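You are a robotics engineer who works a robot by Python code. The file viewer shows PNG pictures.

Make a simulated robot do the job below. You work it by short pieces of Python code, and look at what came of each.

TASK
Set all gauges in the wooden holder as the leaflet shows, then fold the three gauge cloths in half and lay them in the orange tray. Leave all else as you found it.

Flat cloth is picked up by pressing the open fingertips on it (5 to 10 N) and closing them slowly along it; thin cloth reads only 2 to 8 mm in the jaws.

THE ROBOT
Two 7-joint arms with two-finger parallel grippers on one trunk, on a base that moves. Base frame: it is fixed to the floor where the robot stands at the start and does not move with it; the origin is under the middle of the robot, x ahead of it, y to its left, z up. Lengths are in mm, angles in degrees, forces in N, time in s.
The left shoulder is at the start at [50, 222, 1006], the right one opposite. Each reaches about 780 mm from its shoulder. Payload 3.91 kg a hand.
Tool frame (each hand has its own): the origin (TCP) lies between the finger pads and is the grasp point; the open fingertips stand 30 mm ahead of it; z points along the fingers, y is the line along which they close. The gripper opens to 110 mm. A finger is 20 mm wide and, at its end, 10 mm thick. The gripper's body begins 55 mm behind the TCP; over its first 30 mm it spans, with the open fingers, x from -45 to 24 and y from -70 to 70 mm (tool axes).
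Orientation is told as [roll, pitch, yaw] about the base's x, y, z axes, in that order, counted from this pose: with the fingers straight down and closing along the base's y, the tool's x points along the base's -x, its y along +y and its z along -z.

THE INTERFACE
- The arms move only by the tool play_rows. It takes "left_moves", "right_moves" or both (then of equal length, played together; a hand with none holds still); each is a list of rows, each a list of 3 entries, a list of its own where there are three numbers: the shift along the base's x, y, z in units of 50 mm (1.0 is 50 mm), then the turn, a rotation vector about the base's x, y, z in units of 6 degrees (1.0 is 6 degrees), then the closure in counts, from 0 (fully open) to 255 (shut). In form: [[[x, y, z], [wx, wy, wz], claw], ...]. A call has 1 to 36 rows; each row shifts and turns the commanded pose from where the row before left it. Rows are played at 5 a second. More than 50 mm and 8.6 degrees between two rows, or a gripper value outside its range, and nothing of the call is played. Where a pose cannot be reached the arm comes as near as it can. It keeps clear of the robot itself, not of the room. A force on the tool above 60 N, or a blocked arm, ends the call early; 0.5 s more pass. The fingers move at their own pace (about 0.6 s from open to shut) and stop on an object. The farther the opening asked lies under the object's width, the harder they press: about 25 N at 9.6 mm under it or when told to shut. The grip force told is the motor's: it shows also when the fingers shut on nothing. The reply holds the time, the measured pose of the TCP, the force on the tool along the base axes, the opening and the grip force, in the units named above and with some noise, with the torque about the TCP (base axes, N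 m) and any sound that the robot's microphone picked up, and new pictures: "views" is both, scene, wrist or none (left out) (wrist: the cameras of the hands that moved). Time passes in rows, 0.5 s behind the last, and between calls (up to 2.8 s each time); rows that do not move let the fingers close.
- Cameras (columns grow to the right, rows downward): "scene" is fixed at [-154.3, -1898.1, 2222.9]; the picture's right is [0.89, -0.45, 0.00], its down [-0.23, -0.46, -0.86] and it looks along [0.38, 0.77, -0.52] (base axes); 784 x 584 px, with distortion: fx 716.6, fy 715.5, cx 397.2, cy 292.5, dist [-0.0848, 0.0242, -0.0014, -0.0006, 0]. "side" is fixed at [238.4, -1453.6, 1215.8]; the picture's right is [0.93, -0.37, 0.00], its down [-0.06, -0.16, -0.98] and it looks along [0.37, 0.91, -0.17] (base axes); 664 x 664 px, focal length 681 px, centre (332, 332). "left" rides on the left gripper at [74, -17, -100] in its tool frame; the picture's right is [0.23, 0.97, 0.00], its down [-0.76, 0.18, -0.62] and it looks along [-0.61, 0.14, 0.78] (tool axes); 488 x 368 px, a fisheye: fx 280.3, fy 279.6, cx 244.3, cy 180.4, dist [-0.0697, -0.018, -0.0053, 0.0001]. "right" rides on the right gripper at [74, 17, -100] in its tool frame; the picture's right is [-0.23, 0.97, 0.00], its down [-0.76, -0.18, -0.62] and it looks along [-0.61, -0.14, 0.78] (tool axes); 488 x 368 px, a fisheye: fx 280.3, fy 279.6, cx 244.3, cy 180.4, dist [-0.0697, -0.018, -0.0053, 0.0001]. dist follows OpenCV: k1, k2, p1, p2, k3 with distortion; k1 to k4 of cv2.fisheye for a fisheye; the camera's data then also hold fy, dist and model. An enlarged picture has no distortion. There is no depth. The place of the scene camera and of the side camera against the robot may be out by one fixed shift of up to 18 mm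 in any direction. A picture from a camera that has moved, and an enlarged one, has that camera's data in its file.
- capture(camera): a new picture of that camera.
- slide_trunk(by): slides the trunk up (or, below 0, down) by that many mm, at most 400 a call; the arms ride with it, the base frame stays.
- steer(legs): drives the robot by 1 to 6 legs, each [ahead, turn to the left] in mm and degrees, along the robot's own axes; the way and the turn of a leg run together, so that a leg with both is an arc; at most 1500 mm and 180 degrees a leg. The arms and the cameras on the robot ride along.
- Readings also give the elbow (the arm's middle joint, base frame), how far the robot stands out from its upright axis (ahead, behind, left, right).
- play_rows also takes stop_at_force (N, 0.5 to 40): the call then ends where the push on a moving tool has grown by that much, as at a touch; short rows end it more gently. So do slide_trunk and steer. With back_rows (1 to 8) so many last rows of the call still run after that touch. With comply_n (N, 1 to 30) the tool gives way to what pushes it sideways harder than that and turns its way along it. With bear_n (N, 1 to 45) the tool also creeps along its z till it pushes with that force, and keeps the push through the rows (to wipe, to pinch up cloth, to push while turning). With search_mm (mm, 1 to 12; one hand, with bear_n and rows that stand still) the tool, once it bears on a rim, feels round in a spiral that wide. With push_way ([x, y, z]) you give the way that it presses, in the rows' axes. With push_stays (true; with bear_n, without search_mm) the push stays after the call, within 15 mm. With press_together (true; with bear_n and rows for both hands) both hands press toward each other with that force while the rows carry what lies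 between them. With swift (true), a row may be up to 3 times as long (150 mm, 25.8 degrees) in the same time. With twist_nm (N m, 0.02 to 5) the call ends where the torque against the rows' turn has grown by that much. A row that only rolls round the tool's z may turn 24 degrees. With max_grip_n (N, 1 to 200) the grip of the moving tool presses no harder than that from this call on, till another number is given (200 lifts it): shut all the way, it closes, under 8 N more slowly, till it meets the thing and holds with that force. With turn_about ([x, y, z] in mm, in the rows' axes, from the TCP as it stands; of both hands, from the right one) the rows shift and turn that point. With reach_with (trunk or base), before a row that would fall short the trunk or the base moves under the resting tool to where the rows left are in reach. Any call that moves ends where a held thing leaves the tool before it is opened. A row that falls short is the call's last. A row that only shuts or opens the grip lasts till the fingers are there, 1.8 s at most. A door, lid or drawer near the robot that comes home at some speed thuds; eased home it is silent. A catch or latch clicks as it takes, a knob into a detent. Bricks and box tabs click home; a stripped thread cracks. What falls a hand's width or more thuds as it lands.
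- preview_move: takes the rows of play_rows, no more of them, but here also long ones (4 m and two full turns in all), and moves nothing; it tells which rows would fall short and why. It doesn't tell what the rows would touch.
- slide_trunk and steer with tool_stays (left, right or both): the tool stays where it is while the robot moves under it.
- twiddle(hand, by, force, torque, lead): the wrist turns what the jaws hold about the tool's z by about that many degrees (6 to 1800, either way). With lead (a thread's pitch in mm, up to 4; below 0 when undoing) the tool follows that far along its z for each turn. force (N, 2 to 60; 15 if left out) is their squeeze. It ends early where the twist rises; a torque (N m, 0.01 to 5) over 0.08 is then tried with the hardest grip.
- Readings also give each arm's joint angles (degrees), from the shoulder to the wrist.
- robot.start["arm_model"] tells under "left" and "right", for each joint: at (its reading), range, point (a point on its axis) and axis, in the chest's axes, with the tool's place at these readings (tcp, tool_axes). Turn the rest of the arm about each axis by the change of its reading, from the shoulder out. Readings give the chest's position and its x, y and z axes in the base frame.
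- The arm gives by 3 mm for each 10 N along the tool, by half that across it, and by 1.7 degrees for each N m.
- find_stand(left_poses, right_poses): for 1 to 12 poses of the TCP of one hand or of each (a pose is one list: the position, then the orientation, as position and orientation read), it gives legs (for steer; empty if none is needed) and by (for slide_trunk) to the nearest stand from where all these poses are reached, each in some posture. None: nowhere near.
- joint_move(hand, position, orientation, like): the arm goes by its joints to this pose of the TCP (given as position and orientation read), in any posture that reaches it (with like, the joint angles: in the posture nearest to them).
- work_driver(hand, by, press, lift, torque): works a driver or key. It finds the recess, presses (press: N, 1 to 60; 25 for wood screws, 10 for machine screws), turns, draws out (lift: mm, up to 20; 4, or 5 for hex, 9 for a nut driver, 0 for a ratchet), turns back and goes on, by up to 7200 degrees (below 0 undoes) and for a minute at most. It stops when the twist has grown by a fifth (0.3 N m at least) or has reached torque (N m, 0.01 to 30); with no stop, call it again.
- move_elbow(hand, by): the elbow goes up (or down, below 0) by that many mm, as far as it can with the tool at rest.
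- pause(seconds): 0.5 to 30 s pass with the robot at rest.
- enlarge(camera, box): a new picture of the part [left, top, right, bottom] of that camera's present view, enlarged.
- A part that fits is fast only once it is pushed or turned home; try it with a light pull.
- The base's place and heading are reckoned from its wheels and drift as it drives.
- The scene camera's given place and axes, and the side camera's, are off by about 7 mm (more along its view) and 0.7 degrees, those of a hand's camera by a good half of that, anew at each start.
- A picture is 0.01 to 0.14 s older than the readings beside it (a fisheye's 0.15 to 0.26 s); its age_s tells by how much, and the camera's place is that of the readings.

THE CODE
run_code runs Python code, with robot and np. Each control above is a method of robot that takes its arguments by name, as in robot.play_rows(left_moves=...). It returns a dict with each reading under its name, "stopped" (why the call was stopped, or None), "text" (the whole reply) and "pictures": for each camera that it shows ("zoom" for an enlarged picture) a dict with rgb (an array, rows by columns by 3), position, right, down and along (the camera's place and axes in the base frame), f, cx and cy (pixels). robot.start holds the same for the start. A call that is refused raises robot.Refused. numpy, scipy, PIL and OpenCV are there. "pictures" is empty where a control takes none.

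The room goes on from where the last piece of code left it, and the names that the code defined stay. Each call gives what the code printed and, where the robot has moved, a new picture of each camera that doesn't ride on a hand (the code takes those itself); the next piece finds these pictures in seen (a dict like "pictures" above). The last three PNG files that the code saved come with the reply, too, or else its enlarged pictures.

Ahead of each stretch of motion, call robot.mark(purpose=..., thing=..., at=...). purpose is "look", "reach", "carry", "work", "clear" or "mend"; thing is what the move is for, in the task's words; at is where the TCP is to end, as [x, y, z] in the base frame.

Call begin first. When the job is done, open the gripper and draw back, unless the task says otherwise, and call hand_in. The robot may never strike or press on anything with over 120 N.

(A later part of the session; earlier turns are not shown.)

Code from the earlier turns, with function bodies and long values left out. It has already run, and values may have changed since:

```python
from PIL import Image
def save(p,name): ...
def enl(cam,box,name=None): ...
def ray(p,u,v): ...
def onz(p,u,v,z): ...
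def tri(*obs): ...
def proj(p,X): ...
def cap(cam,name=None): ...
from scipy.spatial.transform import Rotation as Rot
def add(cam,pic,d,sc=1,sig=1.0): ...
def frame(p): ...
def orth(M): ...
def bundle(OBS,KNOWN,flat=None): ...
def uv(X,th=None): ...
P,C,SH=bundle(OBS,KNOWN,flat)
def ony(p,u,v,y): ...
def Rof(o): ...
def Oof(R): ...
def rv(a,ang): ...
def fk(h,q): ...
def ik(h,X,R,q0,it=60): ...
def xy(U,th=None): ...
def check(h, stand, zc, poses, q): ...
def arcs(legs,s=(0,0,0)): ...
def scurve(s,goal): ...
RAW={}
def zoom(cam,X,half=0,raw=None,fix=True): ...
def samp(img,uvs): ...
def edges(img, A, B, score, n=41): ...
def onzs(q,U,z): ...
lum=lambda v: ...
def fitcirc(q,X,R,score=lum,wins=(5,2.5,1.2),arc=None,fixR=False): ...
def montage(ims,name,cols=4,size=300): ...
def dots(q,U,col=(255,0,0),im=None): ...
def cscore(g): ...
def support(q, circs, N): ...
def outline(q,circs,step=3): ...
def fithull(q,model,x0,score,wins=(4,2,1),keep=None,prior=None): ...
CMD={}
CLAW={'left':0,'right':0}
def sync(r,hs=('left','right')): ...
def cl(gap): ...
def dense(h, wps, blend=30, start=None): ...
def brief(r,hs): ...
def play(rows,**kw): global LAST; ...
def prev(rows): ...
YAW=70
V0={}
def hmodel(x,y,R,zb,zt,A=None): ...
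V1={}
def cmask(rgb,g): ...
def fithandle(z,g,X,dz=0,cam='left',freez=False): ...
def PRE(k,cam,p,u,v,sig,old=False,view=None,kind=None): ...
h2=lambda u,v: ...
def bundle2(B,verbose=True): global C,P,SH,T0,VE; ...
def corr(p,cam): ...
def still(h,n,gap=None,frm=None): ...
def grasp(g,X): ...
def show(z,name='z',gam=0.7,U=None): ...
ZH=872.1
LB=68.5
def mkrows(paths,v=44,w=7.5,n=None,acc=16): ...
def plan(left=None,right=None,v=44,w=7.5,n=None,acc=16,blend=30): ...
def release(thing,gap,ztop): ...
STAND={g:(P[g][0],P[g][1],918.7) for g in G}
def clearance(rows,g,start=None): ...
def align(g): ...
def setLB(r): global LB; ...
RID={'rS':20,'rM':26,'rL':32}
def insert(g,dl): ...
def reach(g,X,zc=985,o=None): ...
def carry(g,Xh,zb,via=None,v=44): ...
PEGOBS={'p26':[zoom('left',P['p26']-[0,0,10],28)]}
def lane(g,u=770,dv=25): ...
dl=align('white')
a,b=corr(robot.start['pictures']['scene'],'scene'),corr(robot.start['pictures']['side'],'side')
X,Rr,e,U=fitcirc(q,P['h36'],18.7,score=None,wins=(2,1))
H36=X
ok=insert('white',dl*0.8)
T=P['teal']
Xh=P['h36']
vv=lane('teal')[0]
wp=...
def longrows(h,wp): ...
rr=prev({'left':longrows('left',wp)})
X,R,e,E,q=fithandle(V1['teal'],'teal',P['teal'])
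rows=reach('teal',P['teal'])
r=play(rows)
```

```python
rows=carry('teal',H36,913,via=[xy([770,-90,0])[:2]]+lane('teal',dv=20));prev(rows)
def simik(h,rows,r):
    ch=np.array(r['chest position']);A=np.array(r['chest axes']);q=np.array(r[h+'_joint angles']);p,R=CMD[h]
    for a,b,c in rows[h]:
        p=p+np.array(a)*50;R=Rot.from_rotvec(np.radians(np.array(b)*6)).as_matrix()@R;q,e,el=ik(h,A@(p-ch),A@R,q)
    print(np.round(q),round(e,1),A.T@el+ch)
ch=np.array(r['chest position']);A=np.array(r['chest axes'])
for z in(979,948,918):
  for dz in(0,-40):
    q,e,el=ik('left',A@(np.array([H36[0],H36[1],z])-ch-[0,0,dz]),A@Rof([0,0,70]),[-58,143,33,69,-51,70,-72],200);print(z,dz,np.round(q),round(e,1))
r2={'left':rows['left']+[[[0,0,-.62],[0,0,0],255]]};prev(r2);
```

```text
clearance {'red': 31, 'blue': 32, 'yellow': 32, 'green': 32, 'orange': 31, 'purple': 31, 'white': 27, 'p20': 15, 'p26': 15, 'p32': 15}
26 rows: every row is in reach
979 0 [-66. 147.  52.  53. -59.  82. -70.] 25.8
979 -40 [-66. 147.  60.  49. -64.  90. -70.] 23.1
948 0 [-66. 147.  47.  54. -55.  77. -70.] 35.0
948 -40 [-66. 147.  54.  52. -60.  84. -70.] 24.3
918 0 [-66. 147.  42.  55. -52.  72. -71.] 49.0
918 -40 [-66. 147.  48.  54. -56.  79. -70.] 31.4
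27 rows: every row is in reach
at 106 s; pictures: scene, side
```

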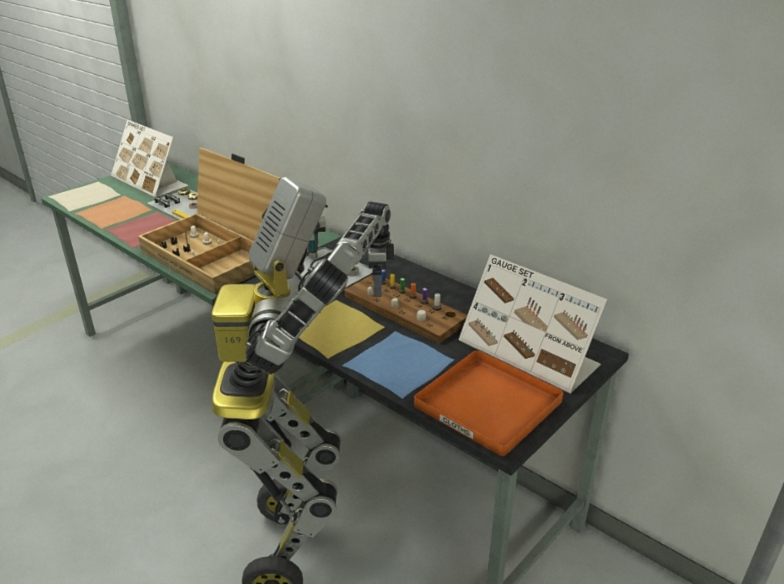

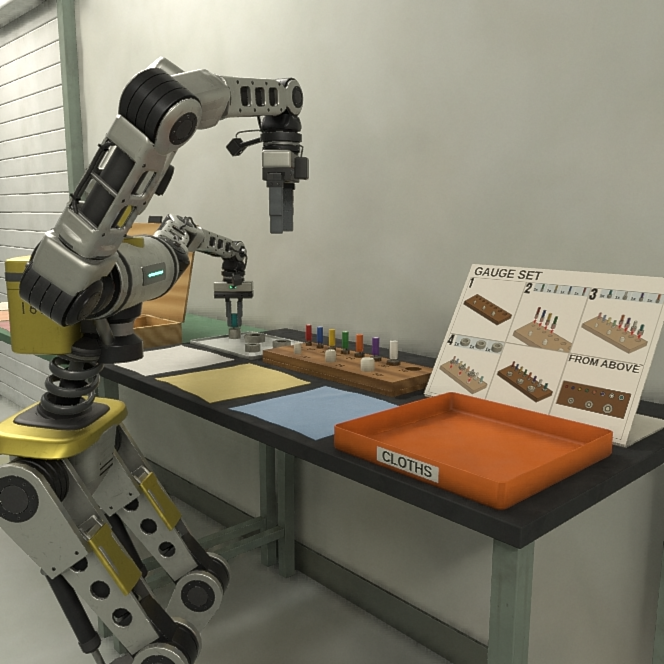

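```python
rows=carry('teal',H36,920,via=[xy([770,-90,0])[:2]]+lane('teal',dv=20));assert 'every row' in prev(rows)['text']
r=play(rows);assert not r['stopped'];P['h36'][:2]=H36[:2];dl=align('teal')
```

```text
clearance {'red': 31, 'blue': 32, 'yellow': 32, 'green': 32, 'orange': 31, 'purple': 31, 'white': 27, 'p20': 22, 'p26': 22, 'p32': 22}
26 rows: every row is in reach
left p [948.4, -171.2, 947.7] o [0.0, 0.0, 69.8] F [0.6, -0.1, -2.6] gap 17.9 grip 24.8 q [87.0, 35.0, -76.0, 54.0, -100.0, 98.0, -66.0] el [730.0, 14.0, 1098.0]
  | t: 111.5 ; left joints allow a turn about the tool's z of: [100.0, -240.0] ; stops so far: 1 | chest [289.6, -187.1, 1107.7]
hole [ 949.08 -170.53  872.1 ] [ 949.3  -170.91  872.17] 0.07 plug [ 948.33 -171.55  883.8 ] [ 948.4 -171.2  883.8] 0.03 shift [0.75 1.02] tool xy [-1.21 -0.35]
at 112 s; pictures: scene, side, m.png
```

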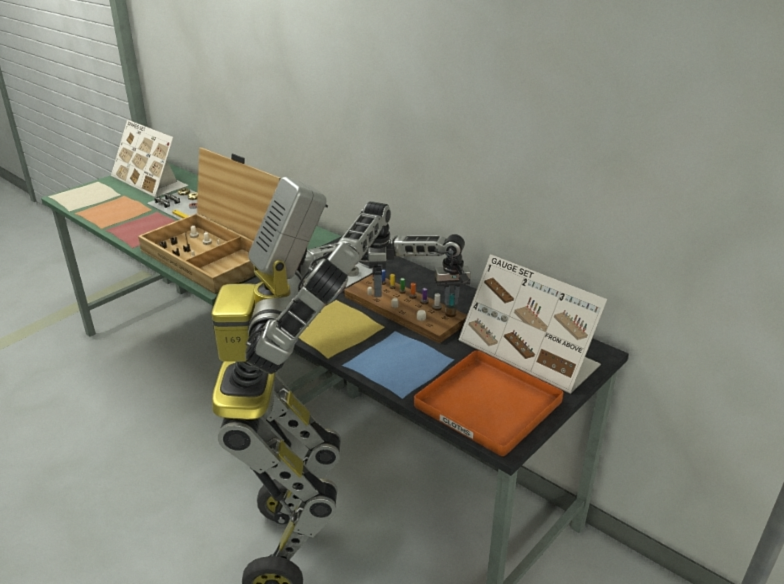

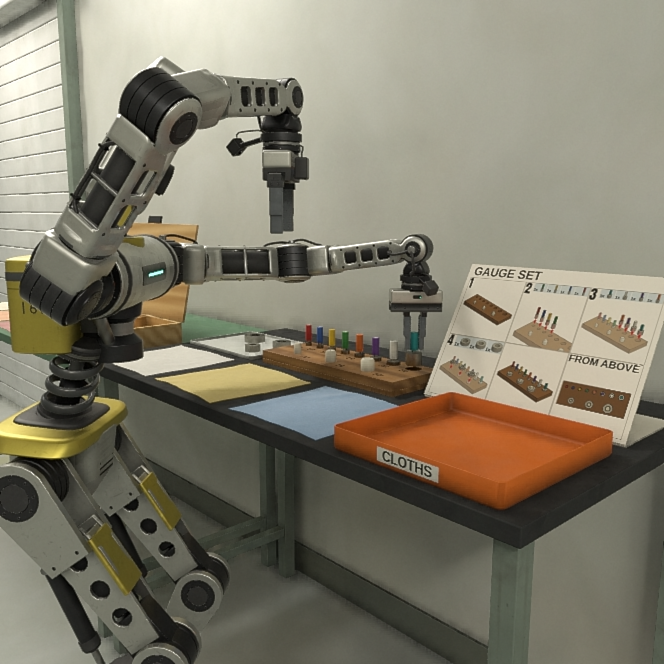

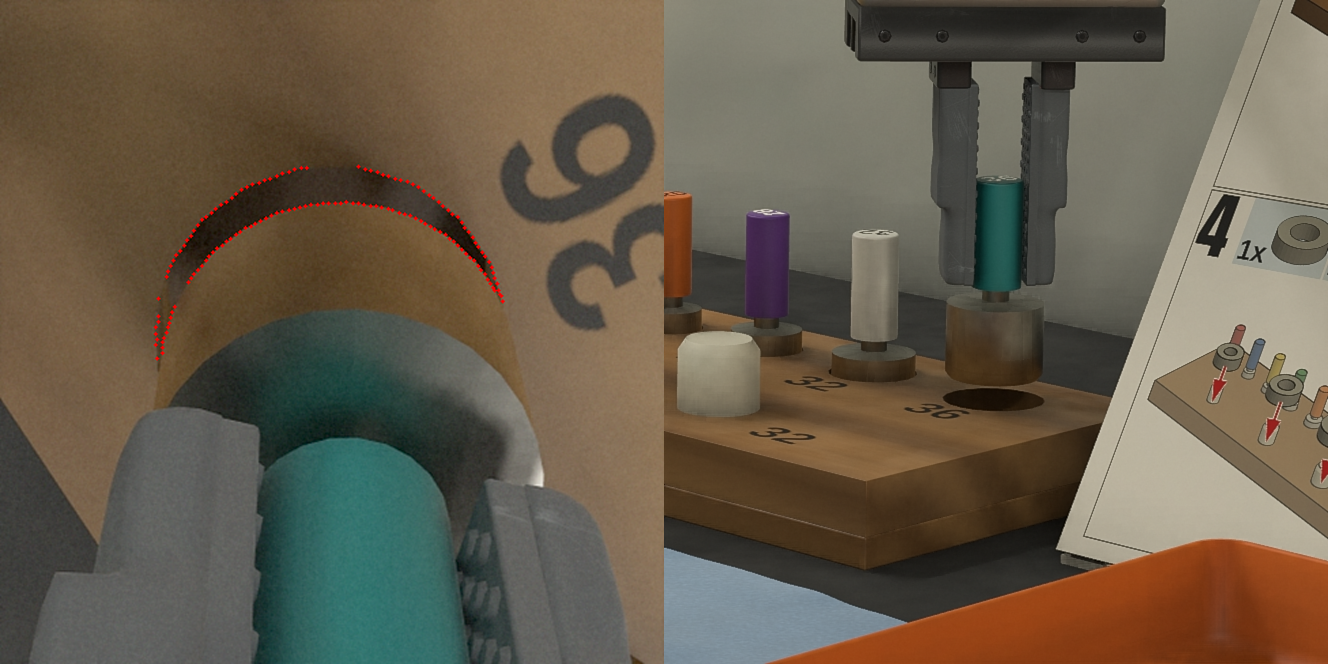

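```python
ok=insert('teal',dl*0.85);assert ok
RAW['left']=cap('left');PEGOBS['p32'].append(zoom('left',P['p32']-[0,0,10],30))
release('teal gauge 36',39,966)
pscore=lambda v:(v[...,0]-v[...,2])/(v.sum(-1)+15)
def pegmodel(x,y,R,zt=898.1,ch=5.0,dr=3.0): return [((x,y,ZH),R),((x,y,zt-ch),R),((x,y,zt),R-dr)]
ims=[]
for k in('p20','p26','p32'):
    for z in [V0[k]]+PEGOBS.get(k,[]):
        q=corr(z,'left');d=int(k[1:])
        s,e,E=fithull(q,lambda s:pegmodel(P[k][0]+s[0],P[k][1]+s[1],d/2-.6+s[2]),[0,0,0],pscore,(3,1.5,1))
        X,Rt,e2,U=fitcirc(q,[P[k][0]+s[0],P[k][1]+s[1],898.1],d/2-3.6,score=None,wins=(1.5,1))
        print(k,P[k][:2]+s[:2],round(d-1.2+2*s[2],2),round(e,2),'top',X,round(2*Rt,2),round(e2,2));ims.append(dots(q,np.vstack([E,U])))
montage(ims,'m',4,320);print([P[k] for k in('p20','p26','p32')])
```

```text
left p [949.3, -170.0, 918.5] o [0.0, 0.1, 69.9] F [0.4, 0.1, 0.2] gap 17.9 grip 25.2 q [84.0, 35.0, -76.0, 54.0, -100.0, 95.0, -66.0] el [730.0, 16.0, 1085.0]
  | t: 113.8 ; left joints allow a turn about the tool's z of: [100.0, -240.0] ; stops so far: 1 ; stopped in row 7 (left hand): the force on the tool changed by as much as was asked; the commanded pose now lies on the row's line, as far along as the tool got | chest [289.3, -187.1, 1107.6]
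left p [948.8, -170.0, 966.1] o [-0.1, 0.1, 69.9] F [0.5, 0.7, -0.2] gap 39.0 grip 0.1 q [89.0, 35.0, -75.0, 53.0, -99.0, 100.0, -66.0] el [731.0, 13.0, 1107.0]
  | t: 115.5 ; left joints allow a turn about the tool's z of: [100.0, -240.0] ; stops so far: 1 | chest [289.4, -187.1, 1107.6]
p20 [763.    79.35] 18.75 0.06 top [762.52  79.79 898.1 ] 13.31 0.11
p26 [805.94 -32.84] 24.87 0.04 top [805.68 -32.19 898.1 ] 19.51 0.12
p26 [805.74 -32.91] 24.69 0.06 top [805.74 -32.95 898.1 ] 18.42 0.03
p26 [806.41 -33.5 ] 24.46 0.04 top [806.39 -33.58 898.1 ] 18.32 0.02
p32 [ 848.79 -145.22] 30.9 0.05 top [ 845.72 -144.16  898.1 ] 30.16 0.05
p32 [ 848.81 -145.48] 30.61 0.05 top [ 848.8  -145.57  898.1 ] 24.45 0.05
p32 [ 848.62 -144.2 ] 30.76 0.05 top [ 848.58 -144.22  898.1 ] 24.44 0.03
[array([763.4 ,  79.79, 898.03]), array([805.95, -32.78, 898.12]), array([ 848.67, -144.35,  898.04])]
at 115 s; pictures: scene, side, m.png
```

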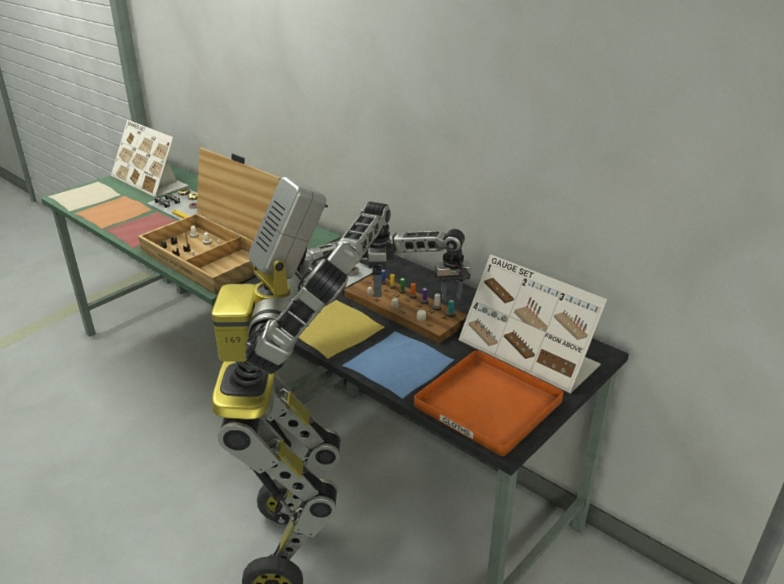

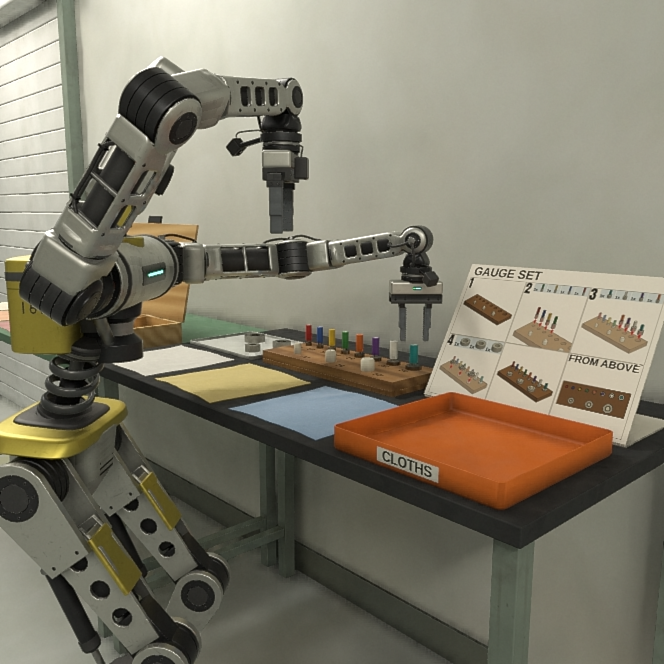

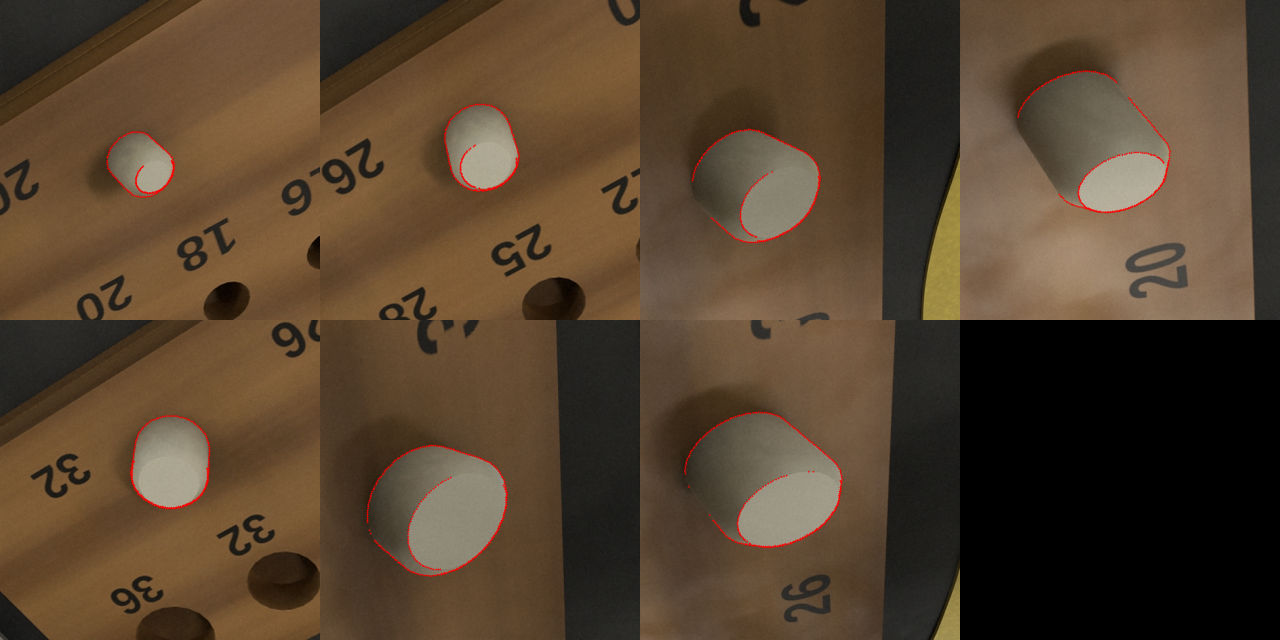

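```python
RP={'rS':np.array([702.9,277.8]),'rM':np.array([788.5,289.5]),'rL':np.array([745.5,410.7])};ROD={'rS':42,'rM':51,'rL':60}
PEG={'rS':np.array([763.0,79.3]),'rM':np.array([805.9,-33.0]),'rL':np.array([848.7,-144.9])}
ZR=878.0
def reach_ring(k,zc,via=None):
    X=RP[k];od=ROD[k];robot.mark(purpose='reach',thing=f'ring gauge {RID[k]}',at=[float(X[0]),float(X[1]),ZR]);p=CMD['left'][0]
    rows=plan(left=(via or [])+[dict(p=[X[0],X[1],zc],b=zc-905,o=[0,0,YAW],gap=od+24),dict(p=[X[0],X[1],900],gap=od+24,b=0),dict(p=[X[0],X[1],ZR],gap=od+16)])
    rows['left']+=[[[0,0,0],[0,0,0],cl(x)] for x in(od+10,od+3,od-4,od-11,od-14,od-14)]
    return rows
v=xy([775,-400,0])
rows=reach_ring('rS',955,via=[dict(p=[v[0],v[1],978],b=100)]);assert 'every row' in prev(rows)['text']
r=play(rows);RAW['left']=cap('left','l3')
```

```text
23 rows: every row is in reach
left p [702.5, 277.6, 877.5] o [0.2, -0.3, 70.2] F [0.4, 0.5, 0.2] gap 41.4 grip 24.8 q [82.0, 123.0, -94.0, 103.0, -88.0, 78.0, -104.0] el [420.0, 287.0, 1128.0]
  | t: 120.7 ; left joints allow a turn about the tool's z of: [60.0, -270.0] ; stops so far: 1 | chest [289.4, -187.1, 1108.1]
at 121 s; pictures: scene, side, l3.png
```

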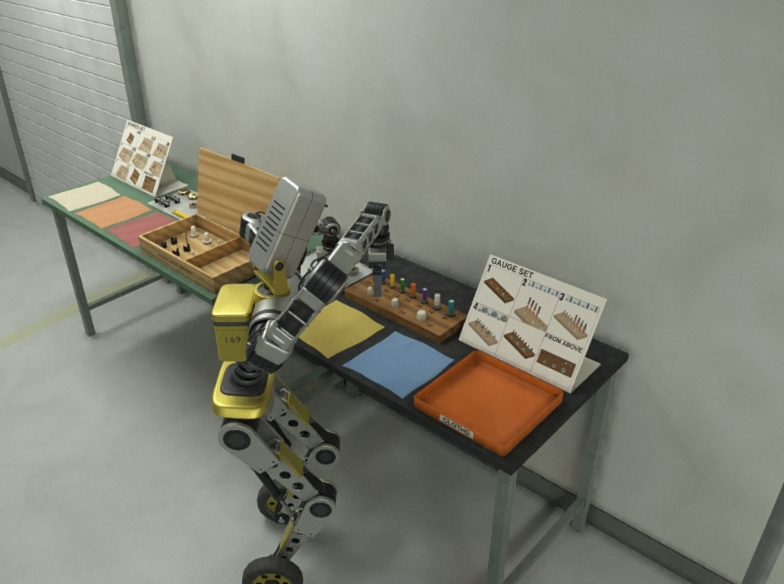

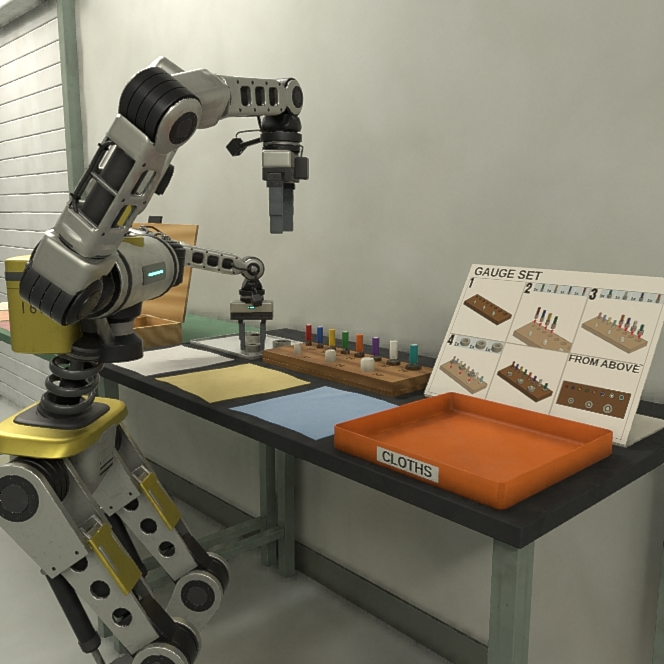

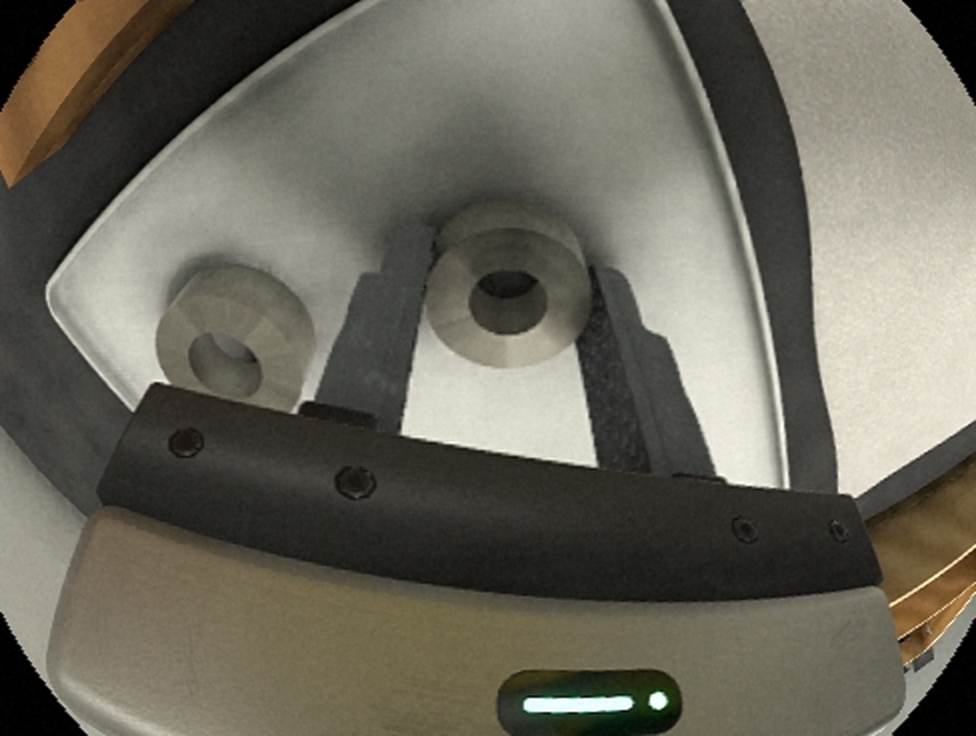

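```python
def ring_off(k,r):
    global LB
    assert abs(r['left_finger_gap']-ROD[k])<3 and r['left_grip_force']>18
    p=np.array(r['left_position']);LB=p[2]-844.9
    q=corr(zoom('left',[*p[:2],860],ROD[k]/2+6),'left');X,Ri,e,U=fitcirc(q,[*p[:2],862.5],RID[k]/2,score=None,wins=(2.5,1.2,.8))
    print('ring',X,2*Ri,e,'offset',X[:2]-p[:2]);return X[:2]-p[:2]
def carry_ring(k,off,via=None,zb=914):
    p=CMD['left'][0];X=PEG[k]-off;zh=898+7+LB;zc=zb+LB
    robot.mark(purpose='carry',thing=f'ring gauge {RID[k]}',at=[float(X[0]),float(X[1]),float(ZH+.4+LB)])
    rows=plan(left=[dict(p=[p[0],p[1],zc],b=45)]+[dict(p=[*v_,zc],b=100) for v_ in via or []]+[dict(p=[X[0],X[1],zc],b=zc-zh),dict(p=[X[0],X[1],zh],o=[0,0,YAW])],acc=12)
    # clearance of ring and fingers to the standing gauges
    pts=np.cumsum([p]+[np.array(a)*50 for a,b,c in rows['left']],0);t=np.linspace(0,len(pts)-1,300);W=np.stack([np.interp(t,np.arange(len(pts)),pts[:,i]) for i in range(3)],1)
    c=min(np.hypot(np.maximum(np.hypot(W[:,0]-x,W[:,1]-y)-ROD[k]/2-18-9,0),np.maximum(W[:,2]-LB-zt,0)).min() for x,y,zt in STAND.values());print('clearance',c);assert c>8
    return rows
def look_ring(k):
    RAW['left']=cap('left');RAW['side']=cap('side');X=np.r_[PEG[k],890]
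    z=zoom('left',X+[0,0,10],ROD[k]/2+14);q=corr(z,'left');zs=zoom('side',X+[0,0,15],30)
    a=dots(q,support(q,[((*PEG[k],ZH),RID[k]/2-.65)],None)[::4],im=(255*(q['rgb']/255.)**.7).astype(np.uint8));montage([a,zs['rgb']],'m',2,664)
off=ring_off('rS',r)
rows=carry_ring('rS',off);assert 'every row' in prev(rows)['text']
r=play(rows);look_ring('rS')
```

```text
ring [702.47 277.32 862.5 ] 19.7758760993066 0.023030117100194758 offset [-0.03 -0.28]
clearance 33.251213839991394
11 rows: every row is in reach
left p [762.8, 78.8, 937.5] o [0.2, -0.3, 70.1] F [-0.9, -0.4, -1.5] gap 41.4 grip 25.1 q [76.0, 99.0, -74.0, 117.0, -87.0, 92.0, -65.0] el [544.0, 266.0, 1119.0]
  | t: 123.2 ; left joints allow a turn about the tool's z of: [100.0, -230.0] ; stops so far: 1 | chest [289.5, -187.0, 1107.2]
at 123 s; pictures: scene, side, m.png
```

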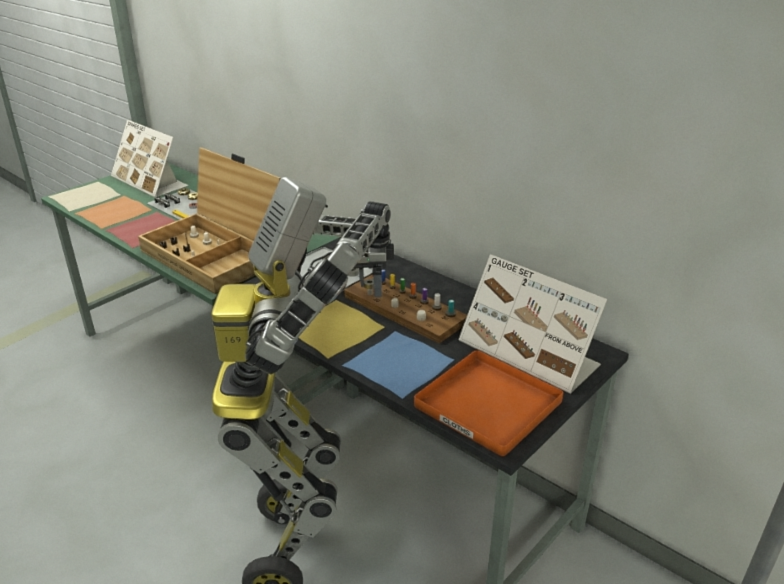

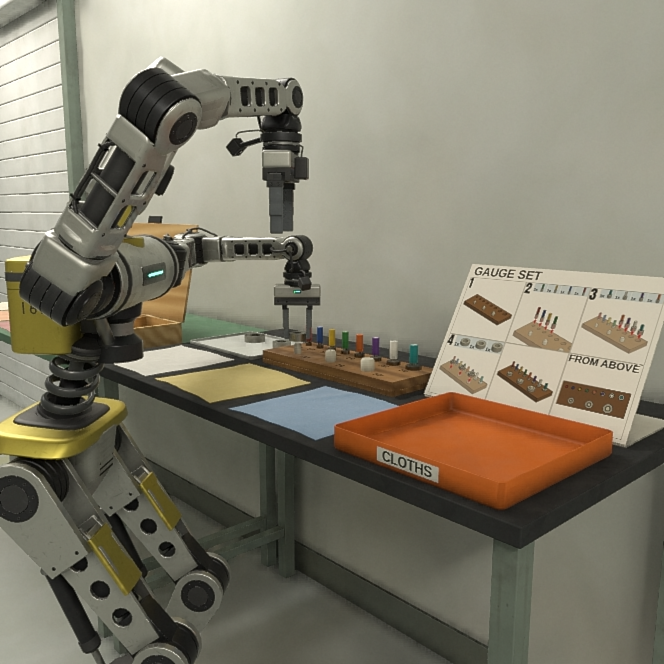

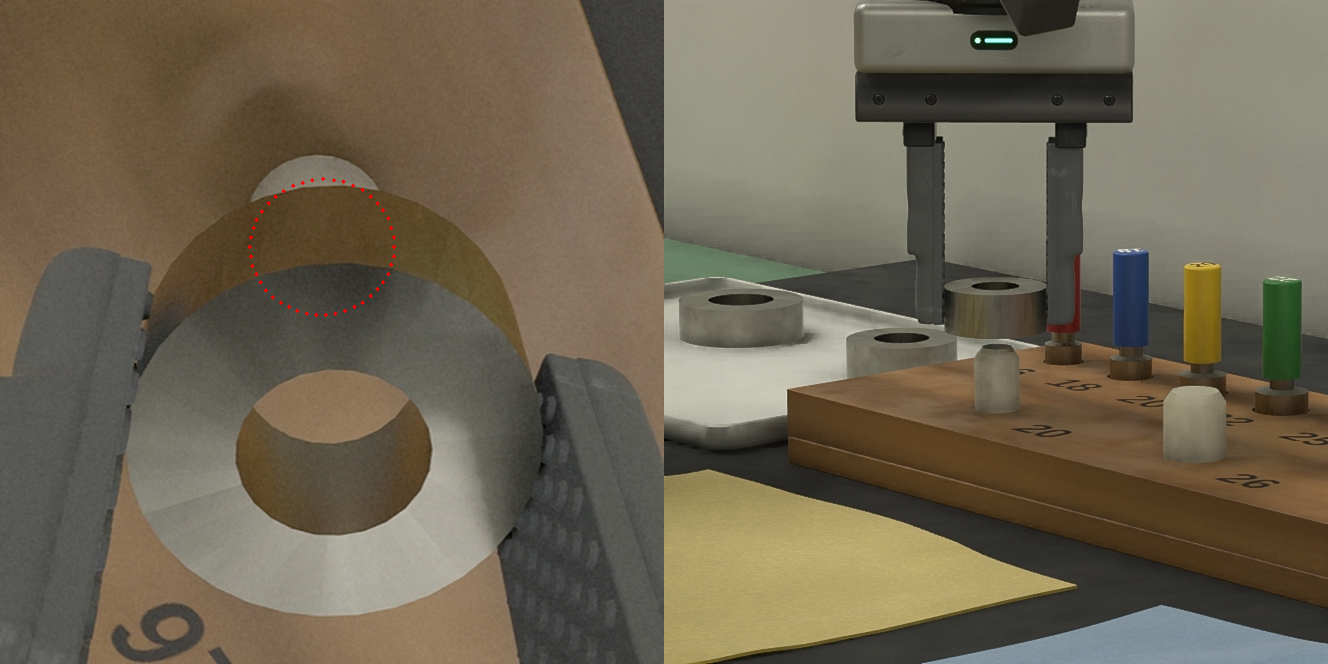

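```python
r=robot.pause(seconds=0.5);LAST=r;brief(r,['left'])
def align_ring(k):
    look_ring(k);p=np.array(LAST['left_position'])
    q=corr(zoom('left',np.r_[PEG[k],900],ROD[k]/2+14),'left');ca=np.degrees(np.arctan2(*(q['position'][:2]-PEG[k])[::-1]))
    X,Ri,e,U=fitcirc(q,[*p[:2],p[2]-LB+17.6],RID[k]/2,score=None,wins=(2.5,1.2,.8))
    Y,_,e2,U2=fitcirc(q,[*PEG[k],ZH],RID[k]/2-.65,score=pscore,wins=(2.5,1,.6),arc=(ca-25,ca+25),fixR=True)
    R=CMD['left'][1];print('ring',X,2*Ri,'peg',Y,PEG[k],e2,len(U2),'shift',(Y-X)[:2],'tool',R[:2,:2].T@(Y-X)[:2]);return (Y-X)[:2]
dl=align_ring('rS')
```

```text
left p [762.7, 79.2, 937.6] o [0.2, -0.3, 70.1] F [-0.9, -0.3, -1.4] gap 41.4 grip 24.6 q [76.0, 99.0, -74.0, 117.0, -87.0, 92.0, -65.0] el [544.0, 266.0, 1119.0]
  | t: 123.7 ; stops so far: 1 | chest [289.5, -187.0, 1107.2]
ring [762.52  78.99 922.6 ] 19.777727625218176 peg [762.86  79.76 872.1 ] [763.   79.3] 0.03326222864985695 90 shift [0.34 0.77] tool [-0.84 -0.06]
at 124 s; pictures: scene, side, m.png
```

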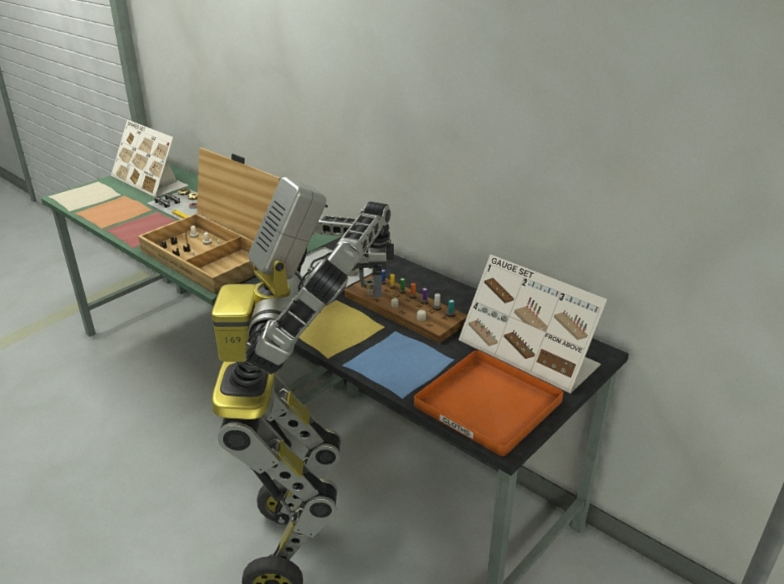

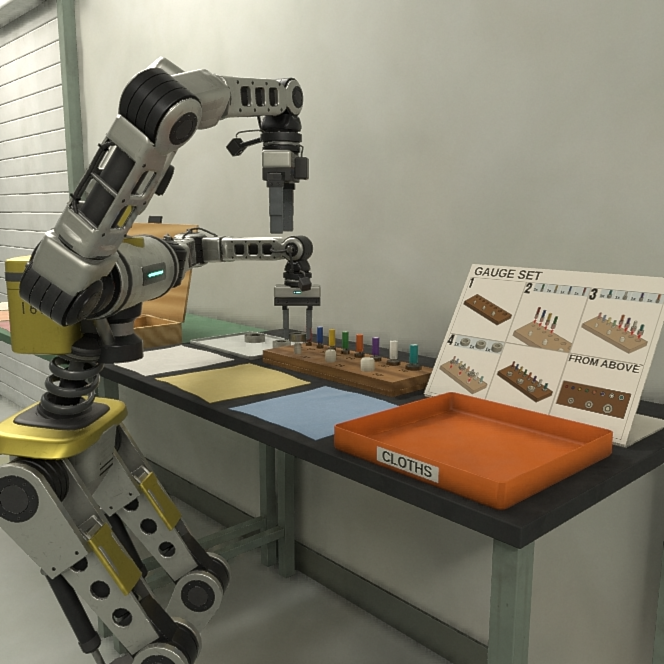

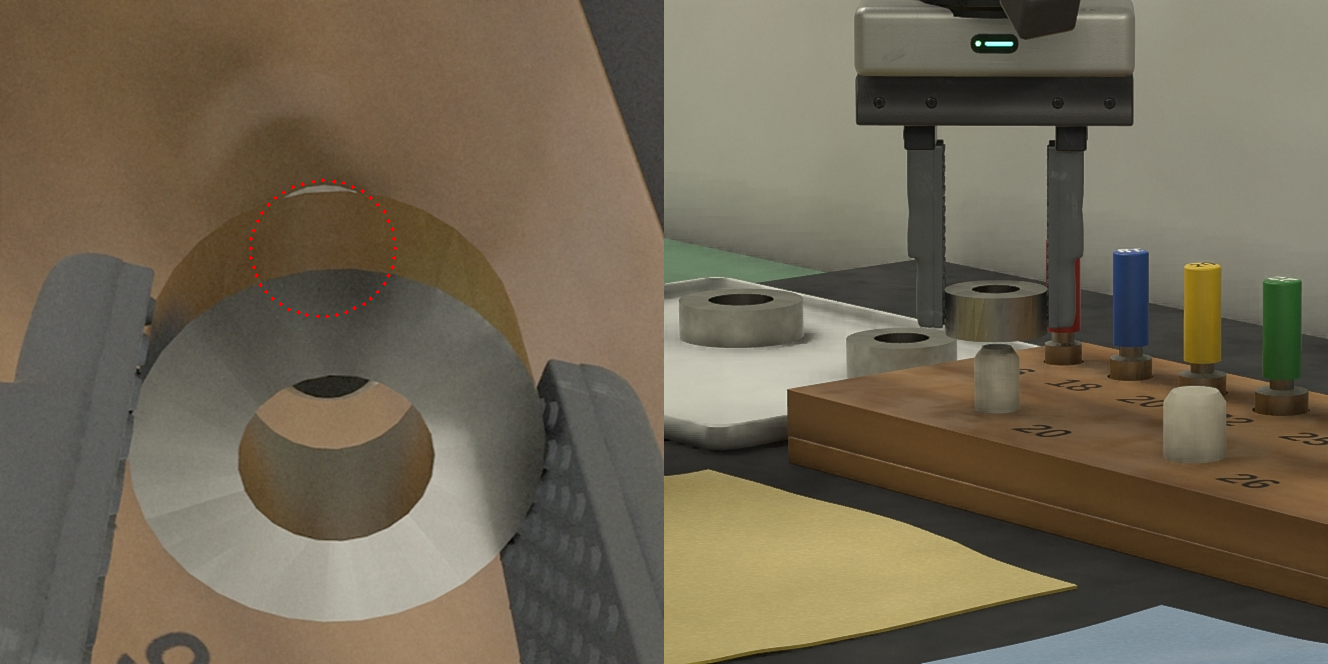

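```python
def seat(k,dl):
    p=CMD['left'][0]+[dl[0],dl[1],0];zs=ZH+.4+LB
    rows=plan(left=[dict(p=[p[0],p[1],p[2]-4],b=1),dict(p=[p[0],p[1],zs-2.8])],v=5,acc=50)
    r=play(rows,stop_at_force=6);return r['left_position'][2]<zs+1.6
assert seat('rS',dl*0.8)
release('ring gauge 20',58,945)
rows=reach_ring('rM',965,via=[dict(p=[762,125,972],b=40)]);assert 'every row' in prev(rows)['text']
pts=np.cumsum([CMD['left'][0]]+[np.array(a)*50 for a,b,c in rows['left']],0);print(pts[:12])
r=play(rows);RAW['left']=cap('left','l3');off=ring_off('rM',r)
```

```text
left p [763.4, 80.3, 905.6] o [0.2, -0.3, 70.1] F [-0.3, 0.8, 0.1] gap 41.4 grip 24.7 q [73.0, 99.0, -77.0, 116.0, -90.0, 86.0, -65.0] el [545.0, 266.0, 1119.0]
  | t: 126.2 ; left joints allow a turn about the tool's z of: [100.0, -230.0] ; stops so far: 1 ; stopped in row 8 (left hand): the force on the tool changed by as much as was asked; the commanded pose now lies on the row's line, as far along as the tool got | chest [289.3, -187.1, 1107.1]
left p [763.0, 80.4, 944.6] o [0.1, -0.3, 70.1] F [1.1, 0.0, -1.0] gap 58.3 grip 0.1 q [76.0, 99.0, -72.0, 116.0, -86.0, 93.0, -66.0] el [543.0, 266.0, 1120.0]
  | t: 127.8 ; left joints allow a turn about the tool's z of: [100.0, -230.0] ; stops so far: 1 | chest [289.4, -187.1, 1107.2]
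17 rows: every row is in reach
[[763.4   80.3  945.  ]
 [763.12  89.21 950.38]
 [763.06 110.47 961.2 ]
 [765.76 146.04 969.86]
 [771.82 185.93 969.41]
 [778.23 225.77 967.71]
 [783.68 259.59 966.23]
 [786.9  279.6  959.01]
 [788.37 288.7  941.97]
 [788.5  289.5  912.3 ]
 [788.5  289.5  888.41]
 [788.5  289.5  878.  ]]
left p [788.4, 289.2, 877.8] o [0.1, 0.1, 70.0] F [0.2, 0.1, -0.5] gap 50.5 grip 24.6 q [75.0, 107.0, -88.0, 82.0, -84.0, 78.0, -108.0] el [506.0, 278.0, 1126.0]
  | t: 131.9 ; left joints allow a turn about the tool's z of: [60.0, -280.0] ; stops so far: 1 | chest [289.4, -187.1, 1108.0]
ring [788.36 288.94 862.5 ] 25.753635190152426 0.025069349633849214 offset [-0.04 -0.26]
at 132 s; pictures: scene, side, l3.png
```

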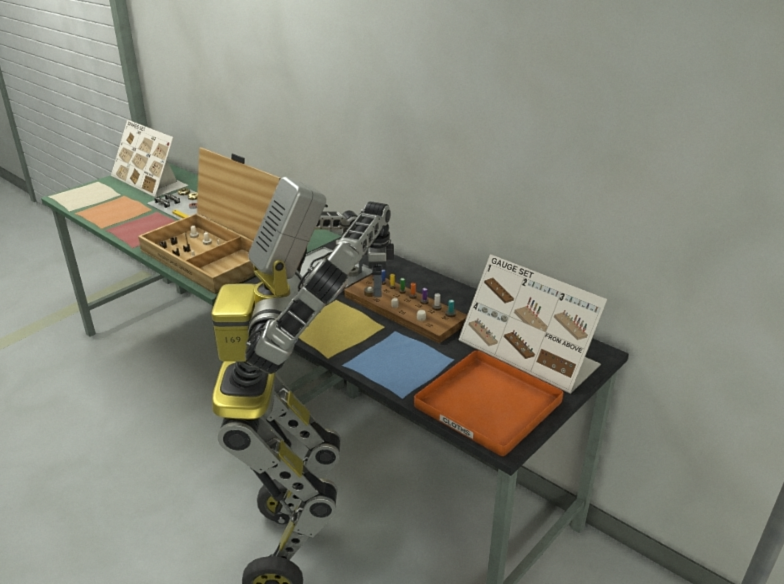

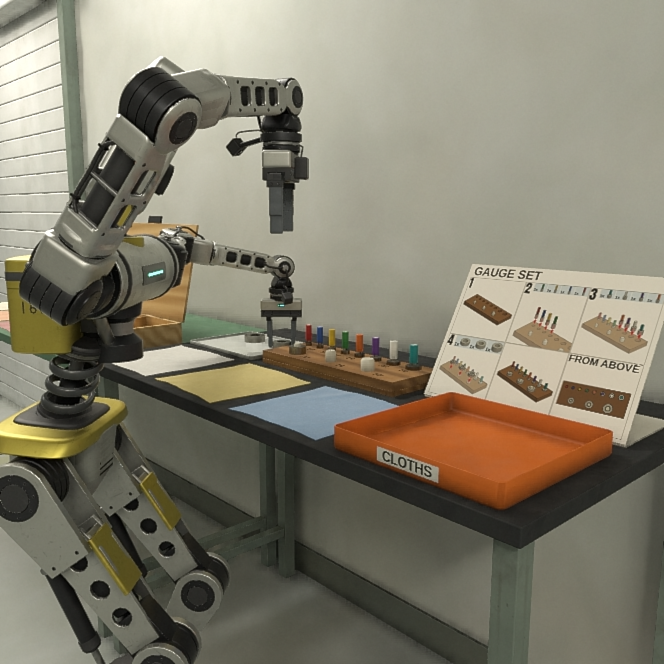

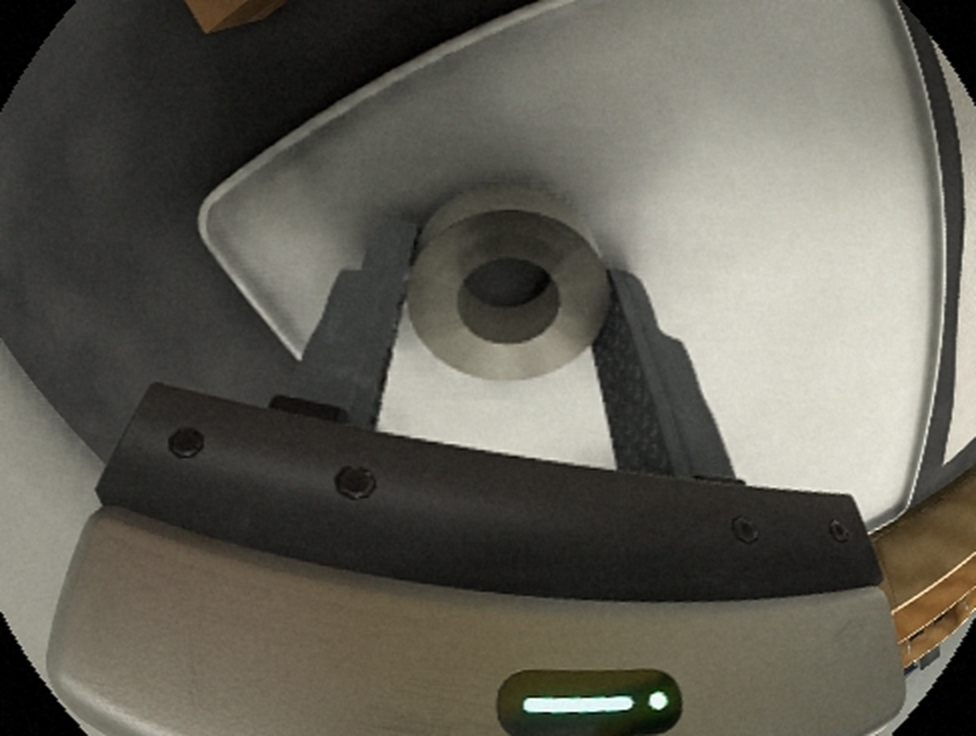

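```python
rows=carry_ring('rM',off-[0.2,0.5],via=[xy([742,-105,0])[:2]]);rows['left']+=still('left',2);assert 'every row' in prev(rows)['text']
r=play(rows);assert not r['stopped']
def align_ring(k):
    RAW['left']=cap('left');RAW['side']=cap('side');p=np.array(LAST['left_position'])
    q=corr(zoom('left',np.r_[PEG[k],910],ROD[k]/2+10),'left');ca=np.degrees(np.arctan2(*(q['position'][:2]-PEG[k])[::-1]))
    X,Ri,e,U=fitcirc(q,[*p[:2],p[2]-LB+17.6],RID[k]/2,score=None,wins=(2.5,1.2,.8))
    Y,_,e2,U2=fitcirc(q,[*PEG[k],898.1],RID[k]/2-3.8,score=None,wins=(1.8,1,.6),arc=(ca+180-45,ca+180+45),fixR=True)
    R=CMD['left'][1];print('ring',X,2*Ri,'peg',Y,PEG[k],e2,len(U2),'shift',(Y-X)[:2],'tool',R[:2,:2].T@(Y-X)[:2])
    a=dots(q,np.vstack([U,U2]),im=(255*(q['rgb']/255.)**.7).astype(np.uint8));montage([a,zoom('side',np.r_[PEG[k],905],30)['rgb']],'m',2,664)
    return (Y-X)[:2]
dl=align_ring('rM')
```

```text
clearance 24.578925101788116
16 rows: every row is in reach
left p [806.1, -32.6, 937.3] o [0.1, 0.2, 70.1] F [-0.1, 0.4, -2.4] gap 50.5 grip 25.0 q [76.0, 76.0, -70.0, 109.0, -91.0, 97.0, -51.0] el [642.0, 202.0, 1092.0]
  | t: 135.2 ; left joints allow a turn about the tool's z of: [120.0, -220.0] ; stops so far: 1 | chest [289.5, -187.1, 1108.5]
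ring [806.09 -33.03 922.  ] 25.68907264744419 peg [805.85 -32.64 898.1 ] [805.9 -33. ] 0.020512676502213445 90 shift [-0.24  0.4 ] tool [-0.29  0.36]
at 135 s; pictures: scene, side, m.png
```

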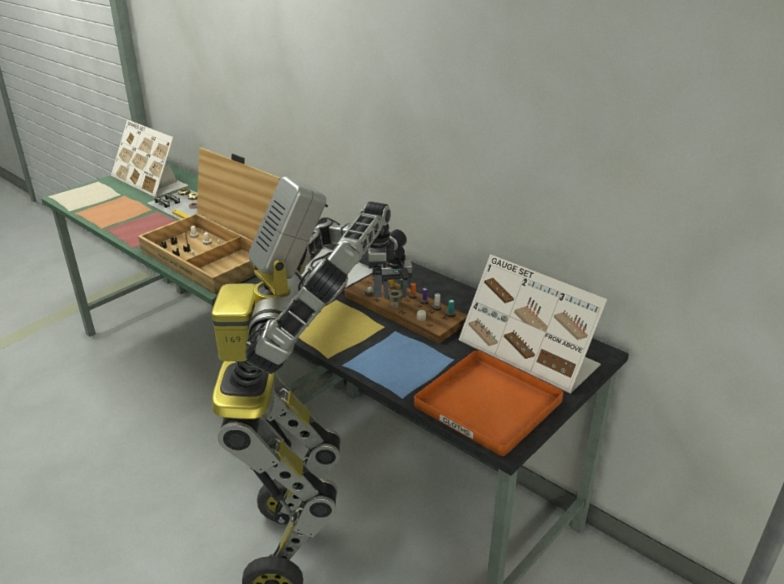

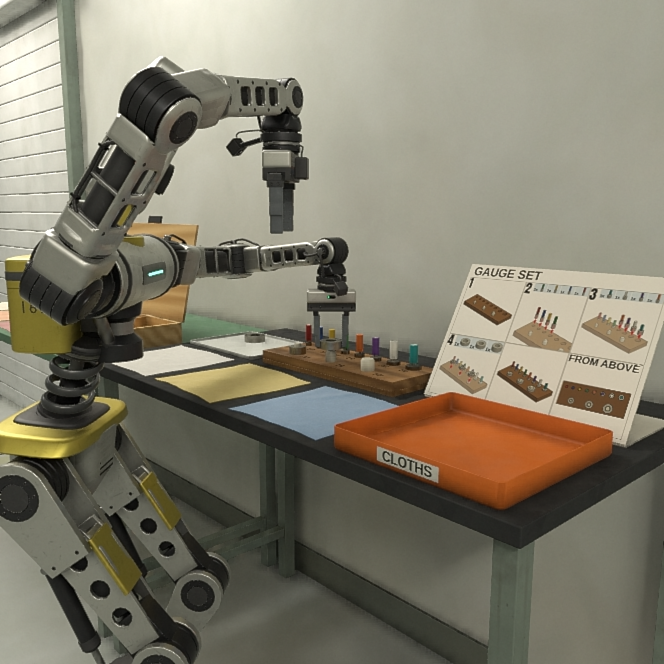

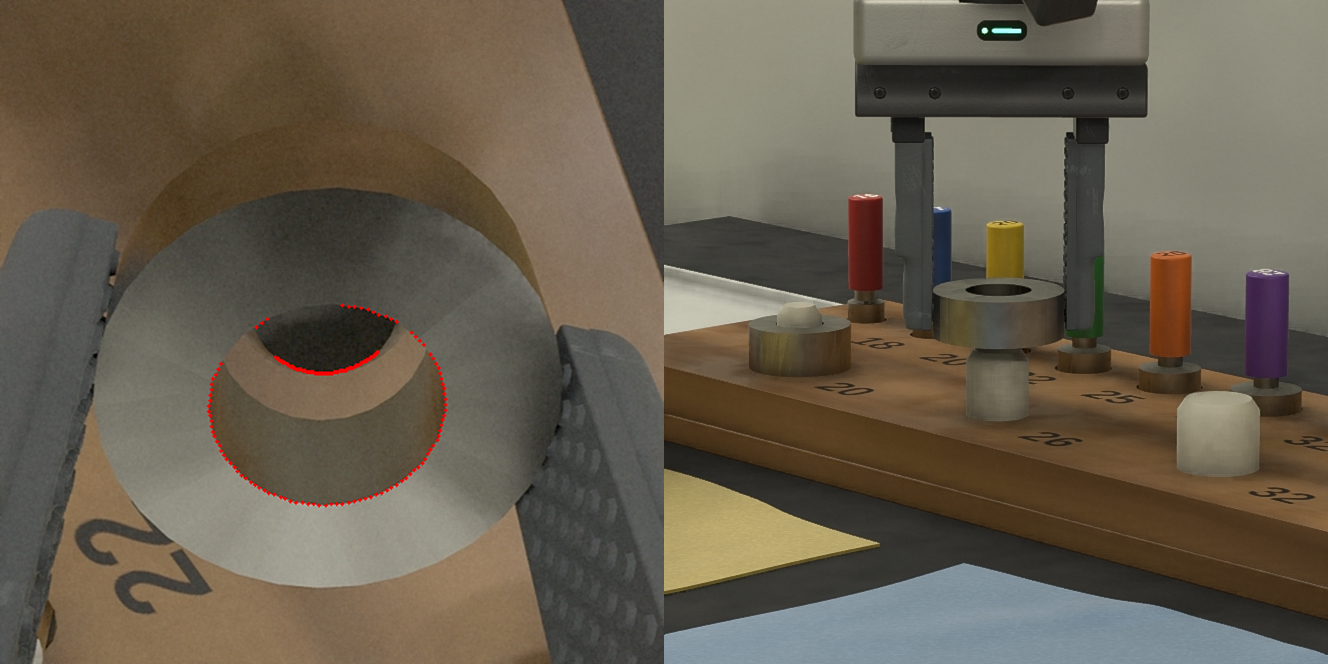

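```python
assert seat('rM',dl*0.8)
release('ring gauge 26',67,945)
v=xy([752,-230,0])
rows=reach_ring('rL',962,via=[dict(p=[v[0],v[1],972],b=70)]);assert 'every row' in prev(rows)['text']
r=play(rows);RAW['left']=cap('left','l3');off=ring_off('rL',r)
```

```text
left p [805.7, -32.3, 906.0] o [0.1, 0.2, 70.0] F [0.4, 0.7, -2.6] gap 50.5 grip 24.7 q [72.0, 76.0, -71.0, 109.0, -94.0, 92.0, -51.0] el [640.0, 204.0, 1086.0]
  | t: 137.6 ; left joints allow a turn about the tool's z of: [120.0, -220.0] ; stops so far: 1 ; stopped in row 8 (left hand): the force on the tool changed by as much as was asked; the commanded pose now lies on the row's line, as far along as the tool got | chest [289.5, -187.1, 1108.4]
left p [805.7, -32.4, 944.7] o [0.1, 0.2, 70.0] F [-0.5, -0.8, -0.3] gap 66.5 grip 0.0 q [76.0, 75.0, -68.0, 109.0, -91.0, 98.0, -51.0] el [642.0, 202.0, 1092.0]
  | t: 139.2 ; left joints allow a turn about the tool's z of: [120.0, -220.0] ; stops so far: 1 | chest [289.4, -187.1, 1108.5]
22 rows: every row is in reach
left p [745.4, 410.1, 877.7] o [-0.3, 0.0, 69.9] F [0.9, 0.6, 0.8] gap 59.3 grip 24.4 q [78.0, 109.0, -95.0, 61.0, -78.0, 78.0, -133.0] el [493.0, 281.0, 1124.0]
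  | t: 144.7 ; left joints allow a turn about the tool's z of: [40.0, -310.0] ; stops so far: 1 | chest [289.4, -187.1, 1108.9]
ring [745.62 410.2  862.5 ] 31.64621823963273 0.0401968083188482 offset [0.22 0.1 ]
at 145 s; pictures: scene, side, l3.png
```

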